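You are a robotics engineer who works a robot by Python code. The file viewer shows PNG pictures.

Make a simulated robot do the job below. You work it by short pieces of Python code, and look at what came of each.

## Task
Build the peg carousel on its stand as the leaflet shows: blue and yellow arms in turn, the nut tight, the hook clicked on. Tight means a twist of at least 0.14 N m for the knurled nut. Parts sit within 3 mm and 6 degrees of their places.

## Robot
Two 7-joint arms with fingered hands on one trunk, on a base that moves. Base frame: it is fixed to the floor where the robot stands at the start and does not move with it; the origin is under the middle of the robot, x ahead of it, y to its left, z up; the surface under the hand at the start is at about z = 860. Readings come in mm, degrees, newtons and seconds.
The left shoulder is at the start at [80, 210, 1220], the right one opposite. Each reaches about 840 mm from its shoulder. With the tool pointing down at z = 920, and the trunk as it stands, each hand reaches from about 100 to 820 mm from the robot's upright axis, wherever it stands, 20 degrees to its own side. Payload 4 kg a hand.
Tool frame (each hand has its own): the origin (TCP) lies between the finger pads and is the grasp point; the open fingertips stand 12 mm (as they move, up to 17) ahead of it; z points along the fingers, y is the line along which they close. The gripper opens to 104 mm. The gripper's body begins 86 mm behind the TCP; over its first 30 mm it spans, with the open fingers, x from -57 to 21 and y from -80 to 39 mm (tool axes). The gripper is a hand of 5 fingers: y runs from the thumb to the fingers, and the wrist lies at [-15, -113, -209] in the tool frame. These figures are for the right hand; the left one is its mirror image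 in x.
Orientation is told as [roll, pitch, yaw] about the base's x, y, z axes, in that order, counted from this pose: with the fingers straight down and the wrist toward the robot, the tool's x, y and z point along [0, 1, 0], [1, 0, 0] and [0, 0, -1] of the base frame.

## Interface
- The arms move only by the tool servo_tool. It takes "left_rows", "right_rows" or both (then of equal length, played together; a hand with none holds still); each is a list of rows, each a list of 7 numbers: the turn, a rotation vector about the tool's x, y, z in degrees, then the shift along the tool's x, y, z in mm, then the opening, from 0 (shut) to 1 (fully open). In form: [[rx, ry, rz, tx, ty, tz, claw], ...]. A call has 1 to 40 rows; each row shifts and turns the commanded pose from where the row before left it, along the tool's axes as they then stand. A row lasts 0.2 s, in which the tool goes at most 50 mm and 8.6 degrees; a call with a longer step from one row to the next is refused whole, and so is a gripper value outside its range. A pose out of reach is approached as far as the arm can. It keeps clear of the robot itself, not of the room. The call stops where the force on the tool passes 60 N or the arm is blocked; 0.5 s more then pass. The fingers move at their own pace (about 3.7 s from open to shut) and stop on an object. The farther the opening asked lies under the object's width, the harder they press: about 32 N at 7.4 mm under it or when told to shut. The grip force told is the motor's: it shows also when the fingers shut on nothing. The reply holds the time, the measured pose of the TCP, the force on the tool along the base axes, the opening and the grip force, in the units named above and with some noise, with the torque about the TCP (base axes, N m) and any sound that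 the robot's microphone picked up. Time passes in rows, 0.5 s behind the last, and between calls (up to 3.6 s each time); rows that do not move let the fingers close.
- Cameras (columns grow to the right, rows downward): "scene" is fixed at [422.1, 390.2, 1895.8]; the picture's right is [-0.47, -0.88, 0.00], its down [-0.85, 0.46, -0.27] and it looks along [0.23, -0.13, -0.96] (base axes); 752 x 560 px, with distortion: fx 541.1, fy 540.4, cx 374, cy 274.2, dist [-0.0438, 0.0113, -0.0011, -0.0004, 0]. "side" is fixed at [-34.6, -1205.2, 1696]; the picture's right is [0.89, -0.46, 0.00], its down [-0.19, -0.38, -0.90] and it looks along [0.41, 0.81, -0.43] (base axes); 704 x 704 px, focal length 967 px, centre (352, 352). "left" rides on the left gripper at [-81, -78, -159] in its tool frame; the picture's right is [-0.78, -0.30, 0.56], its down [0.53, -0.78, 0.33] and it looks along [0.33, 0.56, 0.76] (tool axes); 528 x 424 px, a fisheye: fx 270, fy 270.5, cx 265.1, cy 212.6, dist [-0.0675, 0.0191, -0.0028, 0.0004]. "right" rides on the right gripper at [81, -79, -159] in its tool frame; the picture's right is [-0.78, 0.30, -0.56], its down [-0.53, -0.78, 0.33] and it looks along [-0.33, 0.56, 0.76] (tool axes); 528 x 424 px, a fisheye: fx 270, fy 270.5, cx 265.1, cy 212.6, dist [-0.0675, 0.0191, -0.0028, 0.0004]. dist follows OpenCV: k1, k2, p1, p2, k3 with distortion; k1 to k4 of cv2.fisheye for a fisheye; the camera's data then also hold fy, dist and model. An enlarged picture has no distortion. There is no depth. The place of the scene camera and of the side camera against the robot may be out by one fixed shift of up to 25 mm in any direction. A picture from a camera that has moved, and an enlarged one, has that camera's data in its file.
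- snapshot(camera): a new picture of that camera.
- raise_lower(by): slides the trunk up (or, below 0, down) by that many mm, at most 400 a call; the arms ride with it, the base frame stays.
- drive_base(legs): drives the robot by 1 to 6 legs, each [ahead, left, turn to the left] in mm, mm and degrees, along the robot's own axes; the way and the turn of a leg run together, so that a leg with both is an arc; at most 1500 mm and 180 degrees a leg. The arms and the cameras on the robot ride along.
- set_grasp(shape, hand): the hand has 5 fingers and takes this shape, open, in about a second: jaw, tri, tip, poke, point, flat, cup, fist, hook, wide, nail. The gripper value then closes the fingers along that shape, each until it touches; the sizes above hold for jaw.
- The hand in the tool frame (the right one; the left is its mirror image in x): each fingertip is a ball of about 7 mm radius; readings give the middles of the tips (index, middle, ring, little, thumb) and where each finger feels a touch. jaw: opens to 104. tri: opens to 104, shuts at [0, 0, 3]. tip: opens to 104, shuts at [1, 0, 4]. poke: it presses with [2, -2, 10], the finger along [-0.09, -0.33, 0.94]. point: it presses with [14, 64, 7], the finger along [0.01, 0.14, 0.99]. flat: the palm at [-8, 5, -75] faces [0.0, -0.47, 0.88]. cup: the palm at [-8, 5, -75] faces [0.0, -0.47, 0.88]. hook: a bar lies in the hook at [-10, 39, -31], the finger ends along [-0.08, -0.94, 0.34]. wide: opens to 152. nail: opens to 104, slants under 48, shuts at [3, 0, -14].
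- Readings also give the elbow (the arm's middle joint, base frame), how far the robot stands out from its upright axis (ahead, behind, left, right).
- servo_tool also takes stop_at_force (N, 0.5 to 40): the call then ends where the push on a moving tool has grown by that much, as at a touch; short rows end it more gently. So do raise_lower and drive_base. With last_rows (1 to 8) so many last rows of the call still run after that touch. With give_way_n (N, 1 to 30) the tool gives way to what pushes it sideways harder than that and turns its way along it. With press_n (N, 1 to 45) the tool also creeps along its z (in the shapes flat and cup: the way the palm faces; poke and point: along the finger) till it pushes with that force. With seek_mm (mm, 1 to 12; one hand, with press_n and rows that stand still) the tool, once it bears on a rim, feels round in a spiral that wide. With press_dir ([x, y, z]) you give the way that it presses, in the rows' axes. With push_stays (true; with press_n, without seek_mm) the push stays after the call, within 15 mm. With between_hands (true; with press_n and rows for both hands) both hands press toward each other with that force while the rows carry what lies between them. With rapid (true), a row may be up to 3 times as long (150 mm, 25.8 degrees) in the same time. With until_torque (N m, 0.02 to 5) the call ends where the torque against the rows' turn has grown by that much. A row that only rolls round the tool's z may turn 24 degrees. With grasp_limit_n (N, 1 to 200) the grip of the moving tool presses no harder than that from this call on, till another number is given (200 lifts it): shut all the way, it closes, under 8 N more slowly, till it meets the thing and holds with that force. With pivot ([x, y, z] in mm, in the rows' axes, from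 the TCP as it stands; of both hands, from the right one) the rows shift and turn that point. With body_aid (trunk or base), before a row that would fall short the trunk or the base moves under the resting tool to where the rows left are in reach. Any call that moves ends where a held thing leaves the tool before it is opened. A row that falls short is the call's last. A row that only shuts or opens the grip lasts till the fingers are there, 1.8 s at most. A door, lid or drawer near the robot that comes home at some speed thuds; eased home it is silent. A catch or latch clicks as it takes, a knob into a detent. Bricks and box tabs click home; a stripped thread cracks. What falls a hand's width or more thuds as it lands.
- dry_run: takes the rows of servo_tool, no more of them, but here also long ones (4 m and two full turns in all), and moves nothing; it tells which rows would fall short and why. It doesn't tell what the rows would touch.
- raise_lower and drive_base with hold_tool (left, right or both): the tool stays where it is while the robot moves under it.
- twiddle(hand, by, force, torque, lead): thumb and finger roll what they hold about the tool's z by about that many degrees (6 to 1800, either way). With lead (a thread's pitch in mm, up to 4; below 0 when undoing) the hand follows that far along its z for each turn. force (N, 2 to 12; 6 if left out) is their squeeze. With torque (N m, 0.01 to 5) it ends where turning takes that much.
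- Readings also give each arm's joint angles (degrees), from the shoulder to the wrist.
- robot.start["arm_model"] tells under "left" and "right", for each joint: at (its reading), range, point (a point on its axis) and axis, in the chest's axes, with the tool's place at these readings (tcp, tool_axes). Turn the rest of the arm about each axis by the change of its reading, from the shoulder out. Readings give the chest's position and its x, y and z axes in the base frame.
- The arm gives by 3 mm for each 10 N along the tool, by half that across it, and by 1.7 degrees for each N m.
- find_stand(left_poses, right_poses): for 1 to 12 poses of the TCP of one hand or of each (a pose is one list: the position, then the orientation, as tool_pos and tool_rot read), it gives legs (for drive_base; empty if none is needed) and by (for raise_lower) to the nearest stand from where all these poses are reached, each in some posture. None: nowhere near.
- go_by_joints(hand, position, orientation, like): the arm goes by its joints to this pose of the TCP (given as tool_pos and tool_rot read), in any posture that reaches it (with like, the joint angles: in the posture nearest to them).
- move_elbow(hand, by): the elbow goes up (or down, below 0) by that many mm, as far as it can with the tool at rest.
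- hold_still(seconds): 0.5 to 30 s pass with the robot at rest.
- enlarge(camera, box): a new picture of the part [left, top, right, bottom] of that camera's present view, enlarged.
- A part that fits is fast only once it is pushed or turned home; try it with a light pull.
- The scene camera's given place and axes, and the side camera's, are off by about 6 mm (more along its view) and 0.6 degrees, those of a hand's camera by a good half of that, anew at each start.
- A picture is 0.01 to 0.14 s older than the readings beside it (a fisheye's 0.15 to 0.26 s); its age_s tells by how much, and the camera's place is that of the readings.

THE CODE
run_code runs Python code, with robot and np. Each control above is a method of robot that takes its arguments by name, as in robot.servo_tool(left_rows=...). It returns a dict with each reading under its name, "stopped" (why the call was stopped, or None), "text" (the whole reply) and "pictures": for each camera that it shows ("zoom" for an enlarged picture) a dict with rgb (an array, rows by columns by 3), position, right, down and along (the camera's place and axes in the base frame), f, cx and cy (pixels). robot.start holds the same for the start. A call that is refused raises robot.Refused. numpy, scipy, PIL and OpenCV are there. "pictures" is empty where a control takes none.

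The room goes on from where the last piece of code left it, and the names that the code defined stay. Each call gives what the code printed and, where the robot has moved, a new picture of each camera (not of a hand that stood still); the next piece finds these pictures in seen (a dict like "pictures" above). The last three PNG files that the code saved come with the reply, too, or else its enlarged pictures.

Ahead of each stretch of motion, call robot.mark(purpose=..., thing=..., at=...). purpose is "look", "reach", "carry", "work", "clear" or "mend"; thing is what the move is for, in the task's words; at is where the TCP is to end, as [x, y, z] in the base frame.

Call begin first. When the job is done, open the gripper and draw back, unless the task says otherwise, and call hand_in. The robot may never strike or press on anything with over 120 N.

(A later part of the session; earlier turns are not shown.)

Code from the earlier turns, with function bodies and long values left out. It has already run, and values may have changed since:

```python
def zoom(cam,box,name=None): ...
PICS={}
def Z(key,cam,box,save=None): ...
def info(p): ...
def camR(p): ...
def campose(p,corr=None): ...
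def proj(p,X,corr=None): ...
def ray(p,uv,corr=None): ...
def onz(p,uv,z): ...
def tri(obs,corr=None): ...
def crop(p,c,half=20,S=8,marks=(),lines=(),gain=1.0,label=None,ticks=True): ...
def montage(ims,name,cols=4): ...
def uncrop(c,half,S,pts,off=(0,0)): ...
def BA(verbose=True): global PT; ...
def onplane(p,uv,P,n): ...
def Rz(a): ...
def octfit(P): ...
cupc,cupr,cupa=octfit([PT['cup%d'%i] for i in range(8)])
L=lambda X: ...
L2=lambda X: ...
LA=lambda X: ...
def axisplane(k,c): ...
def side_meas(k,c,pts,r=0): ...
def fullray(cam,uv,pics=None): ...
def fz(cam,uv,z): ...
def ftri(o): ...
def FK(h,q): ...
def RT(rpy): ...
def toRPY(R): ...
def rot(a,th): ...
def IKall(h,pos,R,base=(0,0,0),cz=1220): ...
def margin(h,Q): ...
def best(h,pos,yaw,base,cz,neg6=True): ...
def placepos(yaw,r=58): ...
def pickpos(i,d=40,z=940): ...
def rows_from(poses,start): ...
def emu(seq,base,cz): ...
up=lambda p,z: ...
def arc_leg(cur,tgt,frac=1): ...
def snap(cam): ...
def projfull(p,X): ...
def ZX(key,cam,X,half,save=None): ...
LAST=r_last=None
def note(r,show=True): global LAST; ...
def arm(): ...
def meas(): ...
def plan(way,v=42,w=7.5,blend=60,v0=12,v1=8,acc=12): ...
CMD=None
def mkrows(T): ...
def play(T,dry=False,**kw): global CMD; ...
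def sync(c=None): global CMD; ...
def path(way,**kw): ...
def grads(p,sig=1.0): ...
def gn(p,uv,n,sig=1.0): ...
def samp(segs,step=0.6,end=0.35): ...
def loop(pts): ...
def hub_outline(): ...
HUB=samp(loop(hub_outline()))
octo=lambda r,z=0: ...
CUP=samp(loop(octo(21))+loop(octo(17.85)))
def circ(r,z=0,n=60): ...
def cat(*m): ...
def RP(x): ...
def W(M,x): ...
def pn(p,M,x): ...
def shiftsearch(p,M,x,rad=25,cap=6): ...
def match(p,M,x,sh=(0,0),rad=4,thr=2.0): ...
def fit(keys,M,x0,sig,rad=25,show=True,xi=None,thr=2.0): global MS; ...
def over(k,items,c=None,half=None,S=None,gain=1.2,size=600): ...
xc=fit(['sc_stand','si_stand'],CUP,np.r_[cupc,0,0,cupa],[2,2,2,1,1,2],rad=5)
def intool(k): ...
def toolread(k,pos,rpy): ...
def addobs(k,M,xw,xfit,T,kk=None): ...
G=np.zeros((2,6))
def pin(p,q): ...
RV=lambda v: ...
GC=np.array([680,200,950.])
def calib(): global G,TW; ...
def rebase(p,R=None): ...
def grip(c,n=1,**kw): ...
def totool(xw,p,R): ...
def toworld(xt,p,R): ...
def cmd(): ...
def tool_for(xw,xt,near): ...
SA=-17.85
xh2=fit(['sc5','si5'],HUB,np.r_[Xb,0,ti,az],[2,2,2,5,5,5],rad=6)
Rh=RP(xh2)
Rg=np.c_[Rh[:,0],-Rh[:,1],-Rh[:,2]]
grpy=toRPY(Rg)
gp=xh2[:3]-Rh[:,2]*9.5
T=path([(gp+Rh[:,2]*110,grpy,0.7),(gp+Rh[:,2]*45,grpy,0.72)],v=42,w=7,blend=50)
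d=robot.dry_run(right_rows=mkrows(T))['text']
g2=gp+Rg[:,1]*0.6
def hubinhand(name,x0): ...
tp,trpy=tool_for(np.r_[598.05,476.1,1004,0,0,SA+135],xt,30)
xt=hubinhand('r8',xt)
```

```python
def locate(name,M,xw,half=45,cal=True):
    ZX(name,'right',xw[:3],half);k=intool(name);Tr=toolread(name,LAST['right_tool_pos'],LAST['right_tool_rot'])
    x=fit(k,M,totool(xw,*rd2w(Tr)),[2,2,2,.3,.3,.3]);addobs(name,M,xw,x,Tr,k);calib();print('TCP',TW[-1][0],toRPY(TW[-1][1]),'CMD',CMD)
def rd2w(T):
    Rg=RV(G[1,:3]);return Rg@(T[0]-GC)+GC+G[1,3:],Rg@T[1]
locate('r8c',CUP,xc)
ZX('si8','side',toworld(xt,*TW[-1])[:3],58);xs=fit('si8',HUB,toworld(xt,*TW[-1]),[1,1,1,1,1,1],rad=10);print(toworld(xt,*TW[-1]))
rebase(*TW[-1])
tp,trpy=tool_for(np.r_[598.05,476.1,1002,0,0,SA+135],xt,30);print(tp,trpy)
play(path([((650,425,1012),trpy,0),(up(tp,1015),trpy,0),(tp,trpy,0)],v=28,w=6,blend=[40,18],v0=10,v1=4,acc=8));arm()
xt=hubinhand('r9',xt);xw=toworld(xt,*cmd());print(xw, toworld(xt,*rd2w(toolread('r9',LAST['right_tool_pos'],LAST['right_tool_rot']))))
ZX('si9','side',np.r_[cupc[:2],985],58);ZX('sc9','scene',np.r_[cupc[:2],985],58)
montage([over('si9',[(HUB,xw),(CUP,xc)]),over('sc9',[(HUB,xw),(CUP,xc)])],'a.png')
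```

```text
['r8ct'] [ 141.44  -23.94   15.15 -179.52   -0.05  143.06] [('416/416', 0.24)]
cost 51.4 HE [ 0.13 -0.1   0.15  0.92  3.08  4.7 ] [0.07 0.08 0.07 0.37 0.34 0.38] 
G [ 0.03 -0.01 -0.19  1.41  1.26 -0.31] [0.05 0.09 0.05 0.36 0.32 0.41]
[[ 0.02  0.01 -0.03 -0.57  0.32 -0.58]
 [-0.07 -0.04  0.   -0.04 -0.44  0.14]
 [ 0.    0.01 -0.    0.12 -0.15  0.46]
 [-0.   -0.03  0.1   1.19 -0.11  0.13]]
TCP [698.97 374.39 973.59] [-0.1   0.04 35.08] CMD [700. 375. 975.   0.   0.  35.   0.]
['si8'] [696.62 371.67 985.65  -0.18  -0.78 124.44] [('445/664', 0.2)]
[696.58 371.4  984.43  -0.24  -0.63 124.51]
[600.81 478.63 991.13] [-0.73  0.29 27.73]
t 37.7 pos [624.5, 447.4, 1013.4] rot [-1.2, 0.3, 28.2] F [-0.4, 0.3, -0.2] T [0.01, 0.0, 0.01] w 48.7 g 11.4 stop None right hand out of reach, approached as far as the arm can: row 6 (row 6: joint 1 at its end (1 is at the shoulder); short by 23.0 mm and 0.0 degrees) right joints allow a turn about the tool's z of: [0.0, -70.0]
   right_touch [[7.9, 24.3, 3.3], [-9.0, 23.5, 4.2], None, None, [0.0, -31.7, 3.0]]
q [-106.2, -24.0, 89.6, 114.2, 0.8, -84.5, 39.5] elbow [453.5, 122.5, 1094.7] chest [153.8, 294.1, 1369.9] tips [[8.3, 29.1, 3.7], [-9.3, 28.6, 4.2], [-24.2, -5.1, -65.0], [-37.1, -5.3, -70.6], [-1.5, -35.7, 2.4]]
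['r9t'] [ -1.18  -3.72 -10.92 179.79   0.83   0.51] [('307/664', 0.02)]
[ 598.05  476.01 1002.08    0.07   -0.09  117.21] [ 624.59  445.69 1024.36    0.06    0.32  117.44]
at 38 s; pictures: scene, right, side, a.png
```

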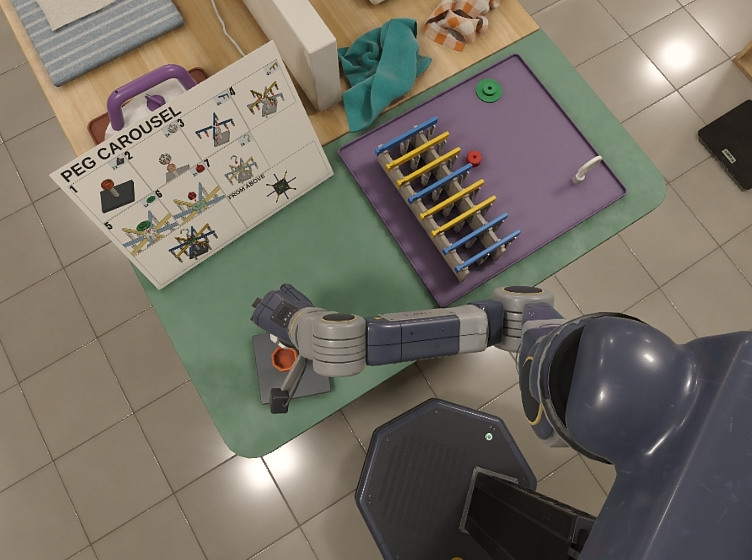

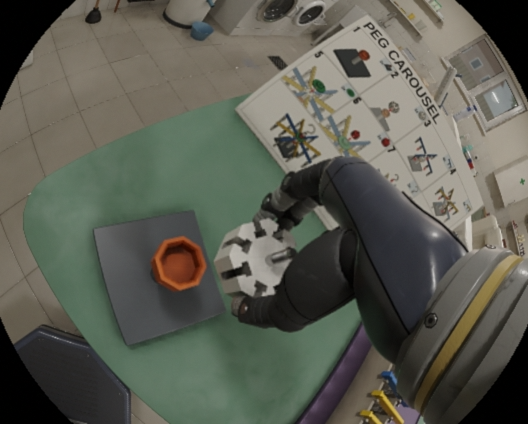

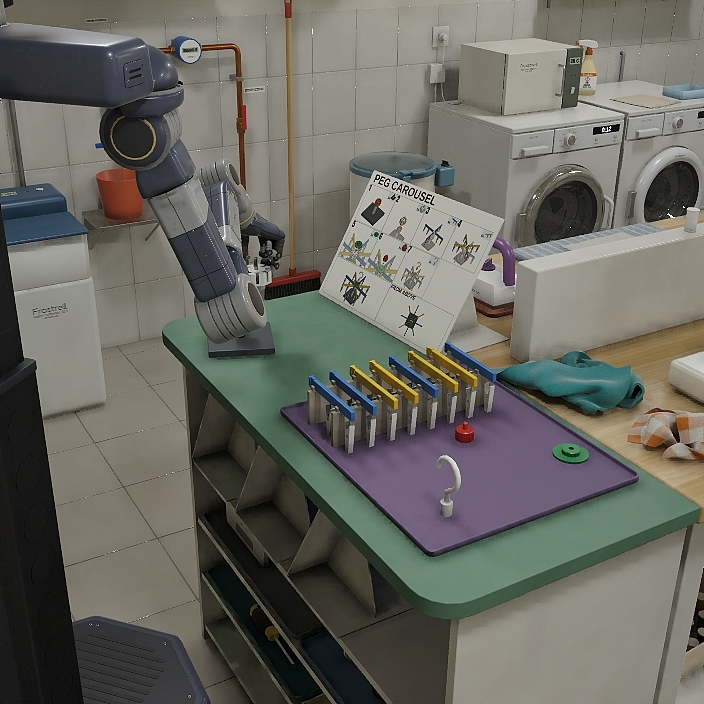

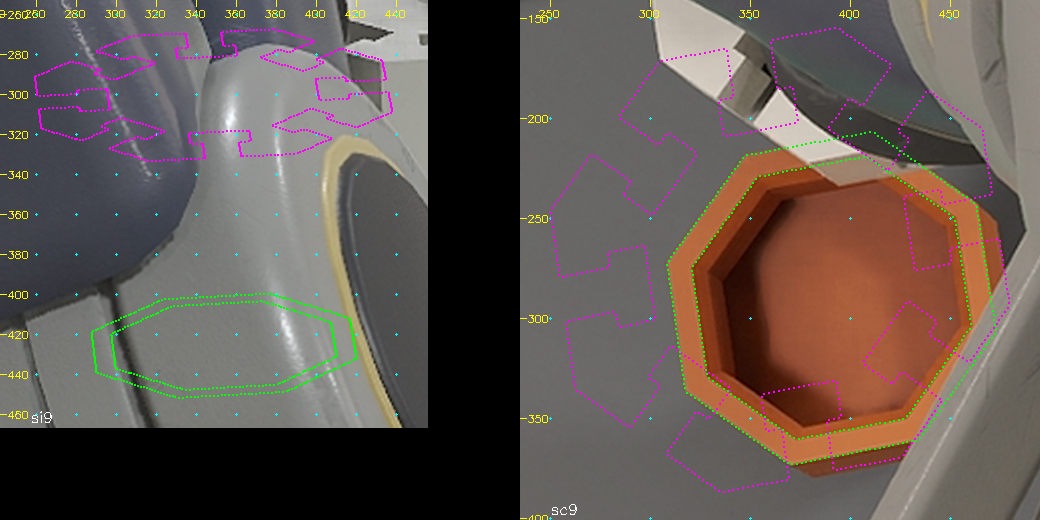

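```python
print(LAST['text'].split('chest axes')[1])
sync(0);locate('r9c',CUP,xc);rebase(*TW[-1])
B=(153.5,294.2,44.65)
def dry(way,**kw):
    ps=[];pp=CMD[:6].copy()
    for p,y in way:
        t=np.r_[p,[0,0,y] if np.isscalar(y) else y];n=int(abs(t[5]-pp[5])//90)+1
        for s in range(1,n+1): u=pp+(t-pp)*s/n;ps.append((u[:3],RT(u[3:]),float(CMD[6])))
        pp=t
    return robot.dry_run(right_rows=rows_from(ps,cmd()))['text'].split('\nright fingertips')[0]
for y in (27.7,-17.3,72.7): print(y,dry([(up(tp,1012),y),(up(tp,972),y)]))
for pos,y in ((CMD[:3],28),(up(tp,1012),27.7),(up(tp,1012),-17.3)):
    Q,E=IKall('right',pos,RT([0,0,y]),B,1370);m=margin('right',Q);print(pos,y)
    for i in np.where((m>0)&(Q[:,5]<0))[0][::2]: print((i%72)*5-180,Q[i].round(),E[i].round())
```

```text
: [[0.7101, 0.7041, -0.002], [-0.7041, 0.7101, -0.0001], [0.0013, 0.0015, 1.0]]
['r9ct'] [  39.62  -14.85   53.61 -178.87   -0.65  135.74] [('416/416', 0.24)]
cost 62.4 HE [ 0.13 -0.12  0.13  1.04  3.07  4.71] [0.07 0.07 0.07 0.37 0.34 0.38] 
G [ 0.02 -0.03 -0.23  1.67  1.44 -0.43] [0.05 0.09 0.05 0.35 0.3  0.4 ]
[[-0.07 -0.04  0.02 -0.45 -0.63  0.27]
 [ 0.01  0.01 -0.   -0.18 -0.25  0.5 ]
 [ 0.   -0.03  0.12  0.76 -0.25  0.24]
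 [ 0.01 -0.03 -0.02  1.49  0.68 -0.33]]
TCP [ 629.31  449.16 1012.9 ] [-1.16  0.25 27.89] CMD [ 624.5  447.4 1013.4   -1.2    0.3   28.2    0. ]
27.7 right hand would fall short: row 1 (row 1: joint 1 at its end (1 is at the shoulder); short by 32.0 mm and 1.0 degrees; another posture of the arm reaches the last pose; with body_aid the robot looks for a place from which the rows are in reach)
-17.3 right hand would fall short: row 1, 2 (row 1: joint 1 at its end (1 is at the shoulder); short by 41.0 mm and 45.0 degrees; another posture of the arm reaches the last pose; with body_aid the robot looks for a place from which the rows are in reach)
72.7 every row is in reach
[ 629.31  449.16 1012.9 ] 28
20 [106. -17. -96. 113. -19. -77.  -0.] [ 297.  264. 1083.]
30 [104. -26. -90. 113. -22. -74.  -8.] [ 274.  300. 1100.]
40 [105. -34. -85. 113. -25. -71. -16.] [ 256.  335. 1122.]
50 [107. -42. -81. 113. -28. -67. -24.] [ 244.  369. 1150.]
-135 [  36.  104. -141.  113.   33.  -51.  128.] [ 643.  228. 1456.]
-125 [  42.   98. -134.  113.   32.  -56.  119.] [ 652.  195. 1426.]
-115 [  48.   92. -128.  113.   31.  -60.  111.] [ 655.  165. 1392.]
-105 [  53.   85. -123.  113.   29.  -65.  102.] [ 651.  139. 1355.]
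-95 [  57.   78. -118.  113.   27.  -68.   94.] [ 641.  117. 1316.]
-85 [  61.   70. -113.  113.   24.  -72.   86.] [ 626.  101. 1276.]
-75 [  64.   63. -109.  113.   21.  -75.   78.] [ 604.   90. 1237.]
-65 [  67.   55. -105.  113.   17.  -78.   70.] [ 578.   86. 1200.]
-55 [  69.   46. -101.  113.   13.  -80.   62.] [ 548.   88. 1166.]
-45 [ 71.  38. -97. 113.   9. -82.  54.] [ 515.   95. 1136.]
-35 [ 73.  30. -93. 113.   5. -83.  45.] [ 480.  109. 1110.]
-25 [ 73.  22. -87. 113.   0. -83.  37.] [ 444.  129. 1091.]
-15 [ 69.  13. -78. 113.  -4. -83.  29.] [ 408.  153. 1077.]
-5 [ 48.   6. -51. 113.  -9. -82.  20.] [ 373.  181. 1070.]
5 [-50.   6.  51. 113. -13. -81.  12.] [ 340.  213. 1070.]
15 [-72.  13.  78. 113. -17. -78.   4.] [ 310.  247. 1077.]
25 [-75.  22.  87. 113. -21. -76.  -4.] [ 285.  282. 1091.]
35 [-75.  30.  93. 113. -24. -73. -12.] [ 265.  318. 1110.]
45 [-74.  38.  97. 113. -27. -69. -20.] [ 250.  353. 1136.]
55 [-72.  46. 101. 113. -29. -65. -28.] [ 241.  385. 1166.]
65 [-70.  55. 105. 113. -31. -61. -36.] [ 238.  415. 1200.]
75 [-67.  63. 109. 113. -32. -56. -45.] [ 242.  442. 1237.]
85 [-63.  70. 113. 113. -33. -52. -53.] [ 251.  463. 1276.]
95 [-60.  78. 118. 113. -32. -47. -63.] [ 267.  479. 1316.]
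105 [-55.  85. 123. 113. -31. -43. -73.] [ 288.  490. 1355.]
115 [-50.  92. 128. 113. -28. -39. -84.] [ 314.  494. 1392.]
125 [-45.  98. 134. 113. -23. -35. -96.] [ 345.  493. 1426.]
135 [ -39.  104.  141.  113.  -17.  -32. -110.] [ 378.  485. 1456.]
[ 600.81  478.63 1012.  ] 27.7
15 [ 102.  -13. -105.  112.  -23.  -79.   13.] [ 306.  242. 1077.]
25 [ 98. -22. -95. 112. -27. -76.   5.] [ 275.  273. 1091.]
35 [ 97. -30. -89. 112. -30. -72.  -3.] [ 250.  305. 1110.]
45 [ 98. -38. -84. 112. -33. -67. -10.] [ 229.  336. 1136.]
55 [100. -46. -80. 112. -35. -63. -18.] [ 215.  367. 1166.]
65 [102. -55. -75. 112. -37. -58. -26.] [ 208.  396. 1200.]
75 [105. -62. -71. 112. -38. -53. -34.] [ 207.  422. 1237.]
-135 [  27.  104. -141.  112.   38.  -55.  132.] [ 635.  274. 1456.]
-125 [  33.   98. -134.  112.   36.  -60.  124.] [ 649.  243. 1425.]
-115 [  38.   92. -128.  112.   34.  -65.  116.] [ 656.  214. 1391.]
-105 [  43.   85. -122.  112.   32.  -70.  109.] [ 657.  188. 1354.]
-95 [  47.   78. -118.  112.   28.  -74.  101.] [ 651.  166. 1315.]
-85 [  51.   70. -113.  112.   25.  -77.   94.] [ 638.  147. 1276.]
-75 [  54.   62. -109.  112.   21.  -81.   86.] [ 619.  134. 1237.]
-65 [  57.   55. -105.  112.   16.  -83.   78.] [ 594.  126. 1200.]
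-55 [  59.   46. -100.  112.   11.  -85.   70.] [ 565.  123. 1166.]
-45 [ 61.  38. -96. 112.   6. -86.  62.] [ 531.  125. 1136.]
-35 [ 62.  30. -91. 112.   1. -87.  53.] [ 494.  134. 1110.]
-25 [ 62.  22. -85. 112.  -4. -87.  45.] [ 456.  147. 1091.]
-15 [ 57.  13. -75. 112.  -9. -86.  37.] [ 416.  165. 1077.]
-5 [ 33.   6. -46. 112. -14. -84.  28.] [ 377.  187. 1070.]
5 [-53.   6.  46. 112. -18. -82.  20.] [ 340.  213. 1070.]
15 [-78.  13.  75. 112. -23. -79.  13.] [ 306.  242. 1077.]
25 [-82.  22.  85. 112. -27. -76.   5.] [ 275.  273. 1091.]
35 [-83.  30.  91. 112. -30. -72.  -3.] [ 250.  305. 1110.]
45 [-82.  38.  96. 112. -33. -67. -10.] [ 229.  336. 1136.]
55 [-80.  46. 100. 112. -35. -63. -18.] [ 215.  367. 1166.]
65 [-78.  55. 105. 112. -37. -58. -26.] [ 208.  396. 1200.]
75 [-75.  62. 109. 112. -38. -53. -34.] [ 207.  422. 1237.]
85 [-72.  70. 113. 112. -38. -47. -42.] [ 213.  444. 1276.]
95 [-68.  78. 118. 112. -37. -42. -51.] [ 226.  463. 1315.]
105 [-64.  85. 122. 112. -35. -37. -62.] [ 245.  476. 1354.]
115 [-59.  92. 128. 112. -30. -33. -74.] [ 270.  485. 1391.]
125 [-54.  98. 134. 112. -24. -29. -88.] [ 300.  488. 1425.]
135 [ -48.  104.  141.  112.  -14.  -26. -105.] [ 333.  485. 1456.]
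[ 600.81  478.63 1012.  ] -17.3
35 [ 106.  -33. -108.   99.  -63.  -86.   53.] [ 263.  328. 1116.]
45 [103. -41. -99.  99. -69. -79.  50.] [ 238.  351. 1141.]
55 [102. -48. -92.  99. -75. -71.  48.] [ 219.  374. 1170.]
65 [102. -56. -86.  99. -81. -64.  46.] [ 206.  397. 1203.]
75 [103. -63. -80.  99. -87. -56.  45.] [ 199.  417. 1239.]
-140 [   9.  105. -143.   99.   78.  -68.  154.] [ 595.  356. 1464.]
-130 [  14.  100. -135.   99.   72.  -76.  152.] [ 617.  333. 1437.]
-120 [  19.   94. -128.   99.   66.  -83.  149.] [ 633.  310. 1405.]
-110 [  24.   88. -121.   99.   60.  -89.  146.] [ 643.  289. 1371.]
-100 [  27.   81. -115.   99.   53.  -96.  142.] [ 647.  269. 1334.]
-90 [  30.   74. -109.   99.   46. -102.  137.] [ 643.  252. 1296.]
-80 [  32.   67. -103.   99.   38. -107.  131.] [ 633.  237. 1258.]
-70 [  34.   60.  -97.   99.   29. -111.  124.] [ 616.  226. 1221.]
-60 [  35.   52.  -91.   99.   20. -114.  117.] [ 594.  219. 1186.]
-20 [  19.   23.  -52.   99.  -20. -114.   84.] [ 461.  229. 1090.]
-10 [   3.   18.  -30.   99.  -30. -111.   76.] [ 422.  241. 1080.]
0 [ -22.   16.   -0.   99.  -38. -106.   70.] [ 383.  257. 1076.]
10 [ -47.   18.   30.   99.  -46. -101.   64.] [ 345.  275. 1080.]
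20 [-63.  23.  52.  99. -54. -95.  59.] [ 310.  295. 1090.]
30 [-72.  30.  66.  99. -60. -89.  55.] [ 278.  317. 1106.]
40 [-76.  37.  77.  99. -66. -82.  51.] [ 250.  340. 1128.]
50 [-78.  44.  85.  99. -72. -75.  49.] [ 228.  363. 1155.]
60 [-78.  52.  91.  99. -78. -68.  47.] [ 211.  386. 1186.]
70 [-78.  60.  97.  99. -84. -60.  45.] [ 201.  407. 1221.]
80 [-76.  67. 103.  99. -91. -53.  45.] [ 198.  427. 1258.]
90 [-74.  74. 109.  99. -98. -45.  46.] [ 202.  444. 1296.]
100 [ -71.   81.  115.   99. -106.  -38.   48.] [ 212.  459. 1334.]
110 [ -67.   88.  121.   99. -116.  -31.   53.] [ 229.  470. 1371.]
120 [ -63.   94.  128.   99. -131.  -24.   62.] [ 251.  477. 1405.]
130 [ -58.  100.  135.   99. -152.  -19.   78.] [ 279.  480. 1437.]
at 38 s; pictures: scene, side, 112_zoom.png
```

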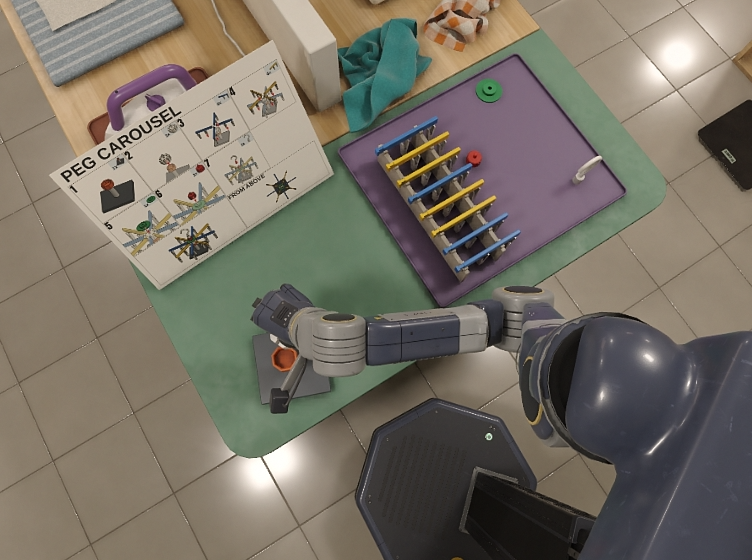

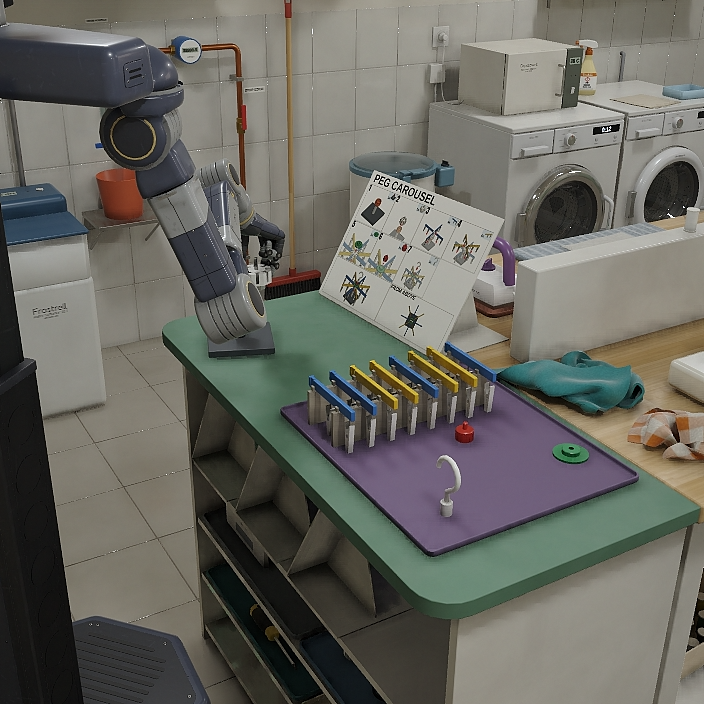

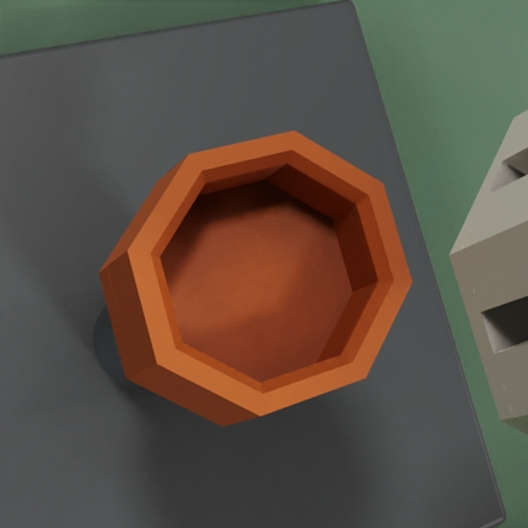

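```python
def go(way,check=True,stop=None,**kw):
    T=path(way,**kw)
    if check:
        d=robot.dry_run(right_rows=mkrows(T))['text']
        if not d.startswith('every'): raise RuntimeError(d)
    return play(T,**({'stop_at_force':stop} if stop else {}))
HT=np.r_[598.05,476.1,1002,0,0,SA+180]
tp,trpy=tool_for(HT,xt,70);print(tp,trpy)
robot.mark(purpose='carry',thing='hub',at=[float(tp[0]),float(tp[1]),972])
go([(up(tp,1004),trpy,0),(tp,trpy,0)],v=28,w=6.5,blend=15,v0=10,v1=4,acc=8);arm()
xt=hubinhand('r10',xt);xw=toworld(xt,*cmd());print(xw, toworld(xt,*rd2w(toolread('r10',LAST['right_tool_pos'],LAST['right_tool_rot']))))
ZX('si9','side',np.r_[cupc[:2],985],58);ZX('sc9','scene',np.r_[cupc[:2],985],58);ZX('r10c','right',cupc,60);k=intool('r10c')
montage([over('si9',[(HUB,xw),(CUP,xc)]),over('sc9',[(HUB,xw),(CUP,xc)]),over(k,[(CUP,totool(xc,*cmd()))],half=250)],'a.png')
```

```text
[598.17 479.92 991.05] [-0.82  0.22 72.66]
t 39.9 pos [593.0, 478.2, 992.3] rot [-0.6, 0.2, 72.9] F [0.0, -0.2, 0.3] T [0.01, 0.02, 0.01] w 48.7 g 12.5 stop None right joints allow a turn about the tool's z of: [40.0, -20.0]
   right_touch [[7.9, 24.1, 4.7], [-8.5, 24.6, 3.8], None, None, [0.5, -31.9, 3.3]]
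q [-101.6, -37.1, 82.9, 108.3, 36.7, -63.4, 0.2] elbow [495.0, 81.5, 1133.8] chest [153.8, 294.3, 1369.9] tips [[8.3, 29.1, 3.7], [-9.3, 28.6, 4.2], [-24.2, -5.1, -65.0], [-37.1, -5.3, -70.6], [-1.5, -35.7, 2.4]]
['r10t'] [ -1.25  -3.65 -10.94 179.74   0.78   0.46] [('465/664', 0.22)]
[ 598.14  476.15 1002.02   -0.05    0.05  162.21] [ 595.72  475.95 1002.21   -0.19   -0.16  162.18]
at 40 s; pictures: scene, right, side, a.png
```

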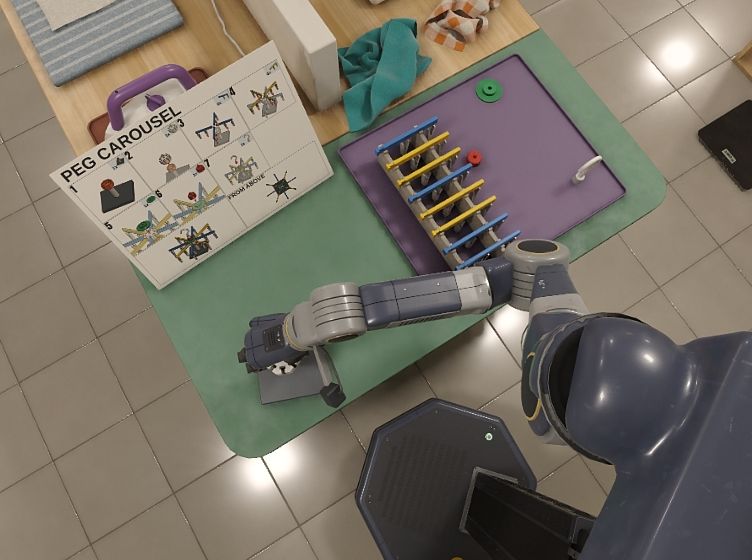

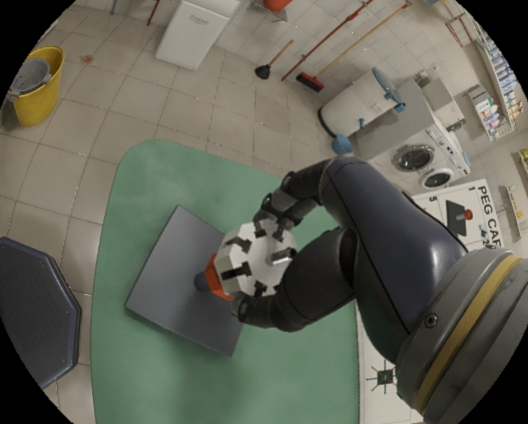

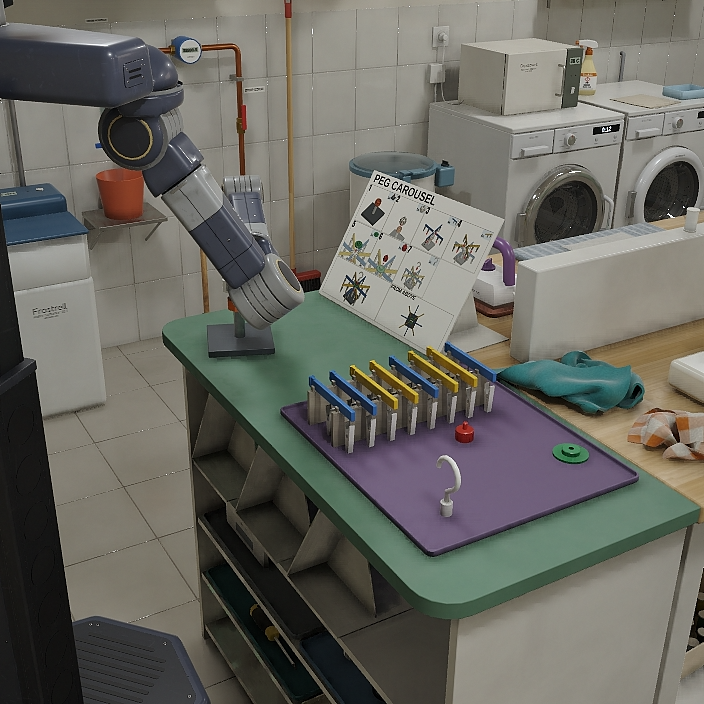

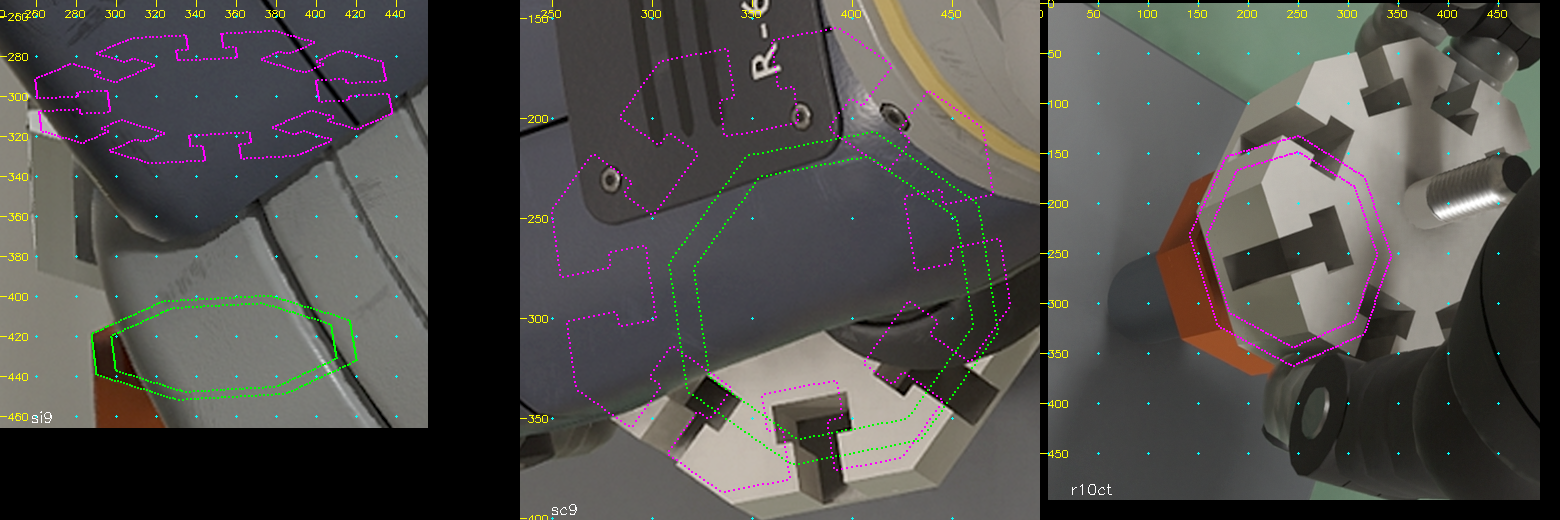

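```python
def sub(M,mask): return M[0][mask],M[1][mask]
uv=proj(PICS['sc9'],W(HUB,xw)[0]);Mv=sub(HUB,uv[:,1]>325)
xs=fit('sc9',Mv,xw+[-2,0,0.5,0,0,0],[3,3,.3,.2,.2,.3],rad=6)
montage([over('sc9',[(Mv,xs)])],'a.png')
err=xs[:3]-xw[:3];print(err)
if np.linalg.norm(err-[-2.2,0,0.5])<1.2:
    rebase(CMD[:3]+err)
    tp,trpy=tool_for(HT,xt,70)
    go([(tp-[0,0,2],trpy,0),(tp-[0,0,22],trpy,0)],v=2.5,v0=2,v1=1.2,acc=0.5,blend=1,stop=4)
    xt=hubinhand('r11',xt)
    ZX('sc11','scene',np.r_[cupc[:2],985],58);xs=fit('sc11',Mv,np.r_[HT[:2],982.4,HT[3:]],[3,3,.3,.2,.2,1],rad=6)
    ZX('si11','side',np.r_[cupc[:2],985],58)
    montage([over('sc11',[(HUB,xs)]),over('si11',[(HUB,xs),(CUP,xc)])],'a.png')
```

```text
['sc9'] [ 596.14  475.68 1002.56   -0.08    0.05  162.21] [('174/189', 0.01)]
[-2.   -0.46  0.54]
t 42.6 pos [595.6, 479.6, 971.1] rot [-0.5, 0.1, 72.9] F [-0.3, -1.1, 0.8] T [-0.02, 0.03, 0.03] w 48.7 g 12.1 stop stopped in row 11 (right hand): the force on the tool changed by as much as was asked; the commanded pose now lies on the row's line, as far along as the tool got right joints allow a turn about the tool's z of: [40.0, -20.0] stopped in row 11 (right hand): the force on the tool changed by as much as was asked; the commanded pose now lies on the row's line, as far along as the tool got
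   right_touch [[7.9, 23.4, 3.3], [-9.0, 23.4, 3.8], None, None, [0.1, -31.7, 3.2]]
['r11t'] [ -1.29  -4.23 -11.18 179.69   0.96   0.45] [('456/664', 0.21)]
['sc11'] [598.44 476.24 982.46  -0.05  -0.   162.12] [('174/189', 0.02)]
at 43 s; pictures: scene, right, side, a.png
```

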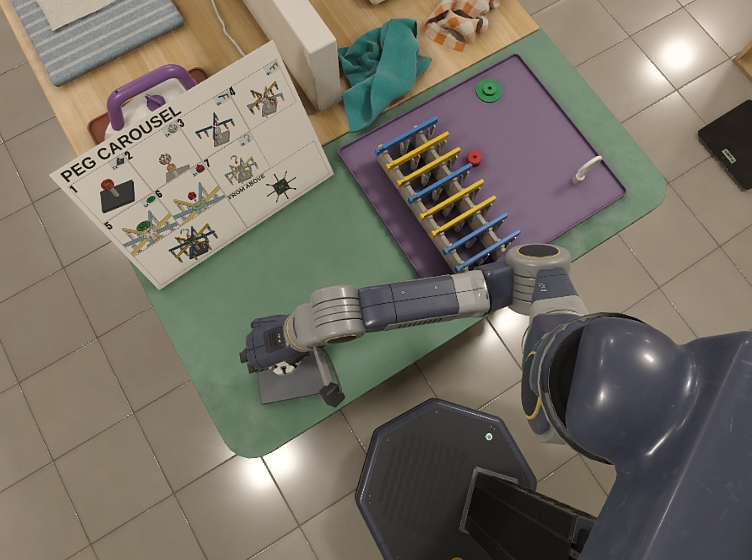

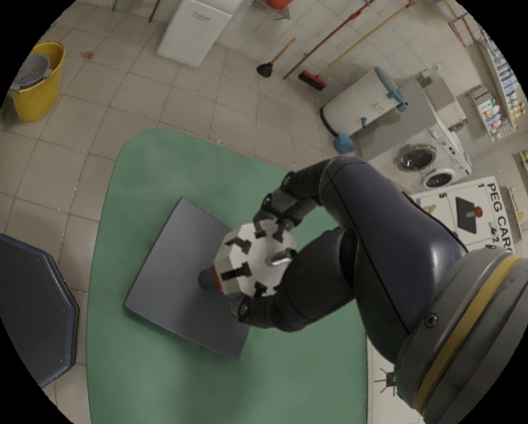

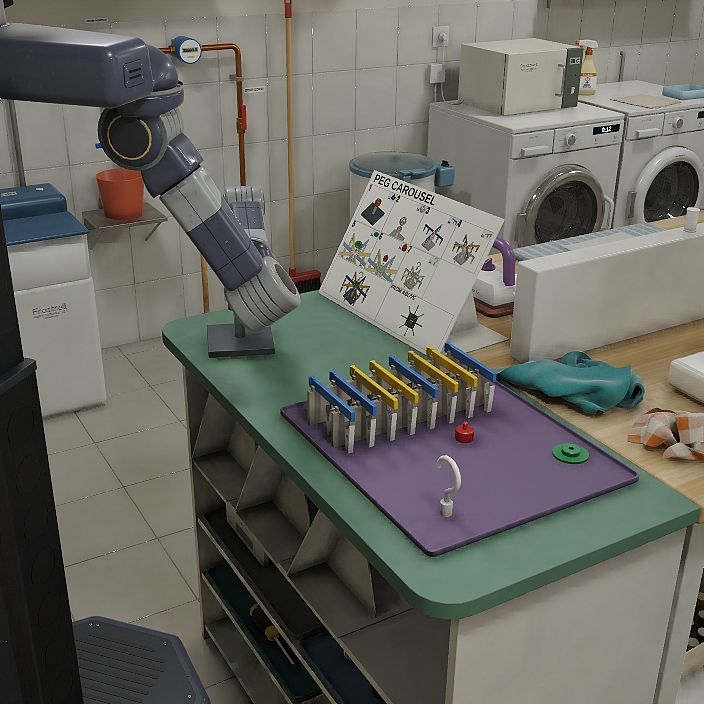

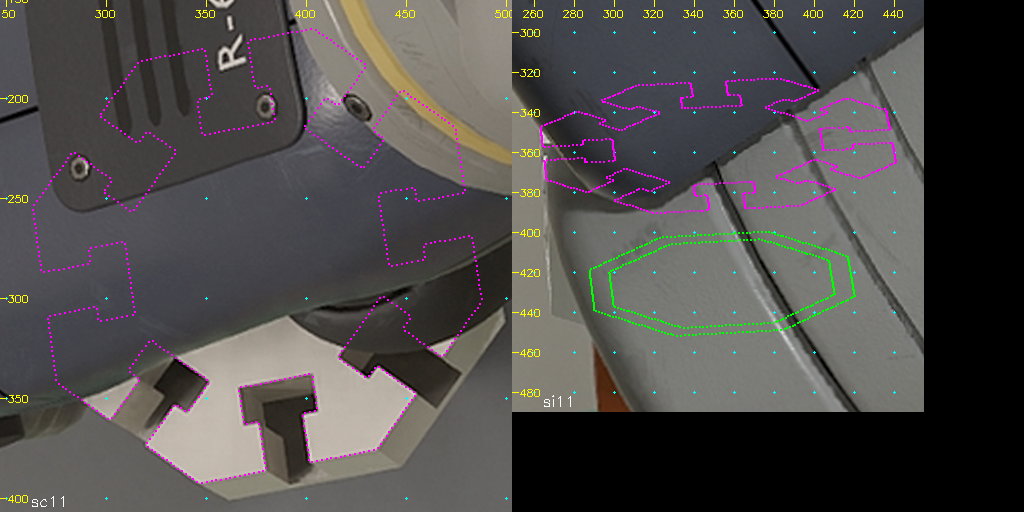

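```python
tpos,trp=tool_for(xs,xt,70);print(tpos,trp);rebase(tpos)
def cyc(i,y): return [(pickpos(i,z=1000),3),(pickpos(i),3),(pickpos(i,z=1050),3),(up(placepos(y),1085),y),(placepos(y),y),(up(placepos(y),1040),y)]
for i in (0,4,7):
    print(i,dry([(up(CMD,1040),72)]+cyc(i,-17.85)+cyc(1,-107.85)))
Q0,E0=IKall('right',[620,420,1070],RT([0,0,66]),B,1370);q0=Q0[np.argmin(np.abs(Q0-LAST['right_joint angles']).sum(1))];print(q0)
for i in (0,4,7):
    Q,E=IKall('right',pickpos(i,z=1030),RT([0,0,3]),B,1370);m=margin('right',Q);print(i)
    for j in np.where((m>10)&(Q[:,5]<0)&(Q[:,1]>0))[0][::5]:
        P=np.array([Rz(B[2])@FK('right',q0+(Q[j]-q0)*s)[0]+[B[0],B[1],1370] for s in np.linspace(0,1,11)])
        print((j%72)*5-180,Q[j].round(),E[j].round(),P[:,2].min().round(),P[5].round())
```

```text
[598.63 480.56 971.24] [-0.95  0.27 72.57]
0 right hand would fall short: row 11, 12, 13, 14 (row 11: joint 6 at its end (1 is at the shoulder); short by 44.0 mm and 12.0 degrees; another posture of the arm reaches the last pose; with body_aid the robot looks for a place from which the rows are in reach)
4 right hand would fall short: row 5, 6 (row 5: joint 1, 6 at its end (1 is at the shoulder); short by 93.0 mm and 6.0 degrees; another posture of the arm reaches the last pose; with body_aid the robot looks for a place from which the rows are in reach)
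7 right hand would fall short: row 5, 6, 7, 11, 12, 13, 14 (row 5: joint 1, 6 at its end (1 is at the shoulder); short by 106.0 mm and 5.0 degrees; another posture of the arm reaches the last pose; with body_aid the robot looks for a place from which the rows are in reach)
[-96.76 -37.71  97.75 118.56  43.72 -79.95  -1.55]
0
15 [-34.  16. 132. 129.  19. -97. -54.] [ 361.  296. 1086.] 1030.0 [ 690.  241. 1075.]
40 [  -5.   36.  116.  129.    4. -102.  -76.] [ 460.  348. 1131.] 1030.0 [ 675.  217. 1049.]
65 [   9.   56.  117.  129.  -11. -100.  -99.] [ 552.  360. 1209.] 1024.0 [ 675.  195. 1038.]
90 [  21.   75.  123.  129.  -25.  -93. -120.] [ 619.  329. 1305.] 1012.0 [ 676.  164. 1030.]
115 [  35.   93.  133.  129.  -35.  -82. -140.] [ 649.  262. 1400.] 995.0 [ 669.  119. 1021.]
4
-10 [ 95.  17. -32. 104.  21. -83. -15.] [ 396.  134. 1079.] 953.0 [593. 354. 959.]
15 [ 31.  20.  44. 104.   7. -88. -34.] [ 440.  233. 1083.] 967.0 [649. 280. 967.]
40 [ 11.  37.  78. 104.  -8. -87. -54.] [ 495.  313. 1129.] 978.0 [681. 267. 981.]
65 [  9.  57.  94. 104. -22. -82. -73.] [ 550.  361. 1208.] 979.0 [698. 255. 984.]
90 [ 13.  76. 108. 104. -34. -73. -90.] [ 597.  366. 1305.] 973.0 [710. 234. 981.]
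115 [  22.   94.  123.  104.  -42.  -61. -107.] [ 625.  329. 1402.] 955.0 [712. 194. 972.]
7
-135 [  87.  101. -136.   78.   79.  -17.   50.] [ 562.  -10. 1442.] 1008.0 [ 403.  731. 1304.]
-110 [  96.   89. -116.   78.   69.  -32.   40.] [ 528.  -49. 1371.] 1005.0 [ 507.  701. 1239.]
-25 [ 85.  39. -39.  78.  27. -71.  -3.] [ 485.   72. 1128.] 941.0 [609. 459. 958.]
0 [ 60.  34.  -0.  78.  11. -76. -18.] [ 503.  157. 1110.] 920.0 [628. 377. 920.]
25 [ 36.  39.  39.  78.  -5. -77. -34.] [ 531.  238. 1128.] 915.0 [662. 324. 915.]
50 [ 23.  52.  68.  78. -20. -74. -50.] [ 565.  301. 1180.] 915.0 [689. 295. 918.]
75 [ 19.  67.  90.  78. -35. -67. -64.] [ 599.  334. 1254.] 910.0 [706. 269. 916.]
100 [ 22.  83. 108.  78. -48. -56. -77.] [ 625.  330. 1338.] 895.0 [711. 233. 907.]
125 [ 29.  96. 128.  78. -60. -44. -89.] [ 639.  292. 1416.] 870.0 [697. 181. 889.]
at 43 s; pictures: scene, side
```

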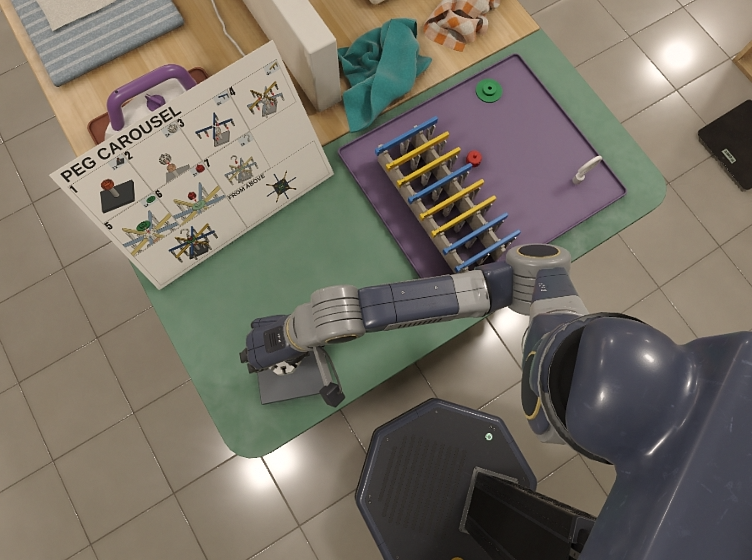

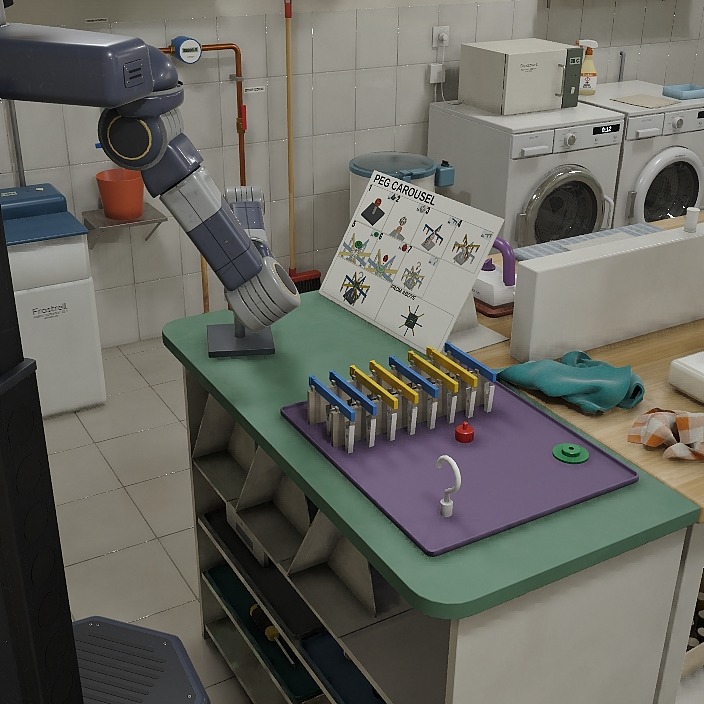

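```python
robot.mark(purpose='clear',thing='hub',at=[620,420,1070])
grip(0.68)
go([(up(CMD,1045),72,0.68),((620,420,1070),66,0.5)],v=35,blend=25,v0=8,v1=15)
ZX('sc12','scene',np.r_[cupc[:2],985],58)
robot.mark(purpose='reach',thing='blue arm',at=[float(v) for v in pickpos(0)])
note(robot.go_by_joints(hand='right',position=[float(v) for v in pickpos(0,z=1020)-[1.5,1.5,0]],orientation=[0,0,3.2],like=[14,64,119,128,-17,-97,-108]));arm();sync()
ZX('sc12','scene',np.r_[cupc[:2],985],58);ZX('si12','side',np.r_[cupc[:2],985],58)
XH=fit(['si12'],HUB,np.r_[HT[:2],982.4,0,0,SA],[.5,.5,1,1,1,1],rad=6)
montage([over('sc12',[(HUB,XH)]),over('si12',[(HUB,XH),(CUP,xc)])],'a.png')
```

```text
t 44.1 pos [595.8, 479.9, 970.7] rot [-0.6, 0.1, 72.9] F [-0.1, 0.8, -0.2] T [-0.01, 0.0, -0.03] w 72.2 g 0.0 stop None right joints allow a turn about the tool's z of: [40.0, -20.0]
   right_mean force [-0.09, -0.22, 0.39]
t 45.8 pos [615.2, 419.8, 1069.2] rot [-0.1, 0.0, 65.6] F [-0.8, 0.4, 0.3] T [-0.01, -0.04, 0.02] w 50.2 g 0.0 stop None right joints allow a turn about the tool's z of: [40.0, -50.0]
t 49.8 pos [595.1, 88.2, 1022.4] rot [-0.2, -0.2, 3.3] F [-0.8, 0.1, 0.8] T [-0.01, -0.03, -0.01] w 51.7 g 0.1 stop None
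q [13.1, 59.6, 119.6, 127.4, -13.0, -99.2, -105.5] elbow [572.2, 350.6, 1229.2] chest [152.7, 295.2, 1368.7] tips [[9.3, 32.6, 3.5], [-9.7, 33.0, 4.2], [-25.3, -7.0, -54.8], [-36.7, -8.4, -60.7], [0.3, -34.1, 3.4]]
['si12'] [598.06 475.99 983.01   0.19  -0.03 -17.92] [('619/664', 0.01)]
at 50 s; pictures: scene, right, side, a.png
```

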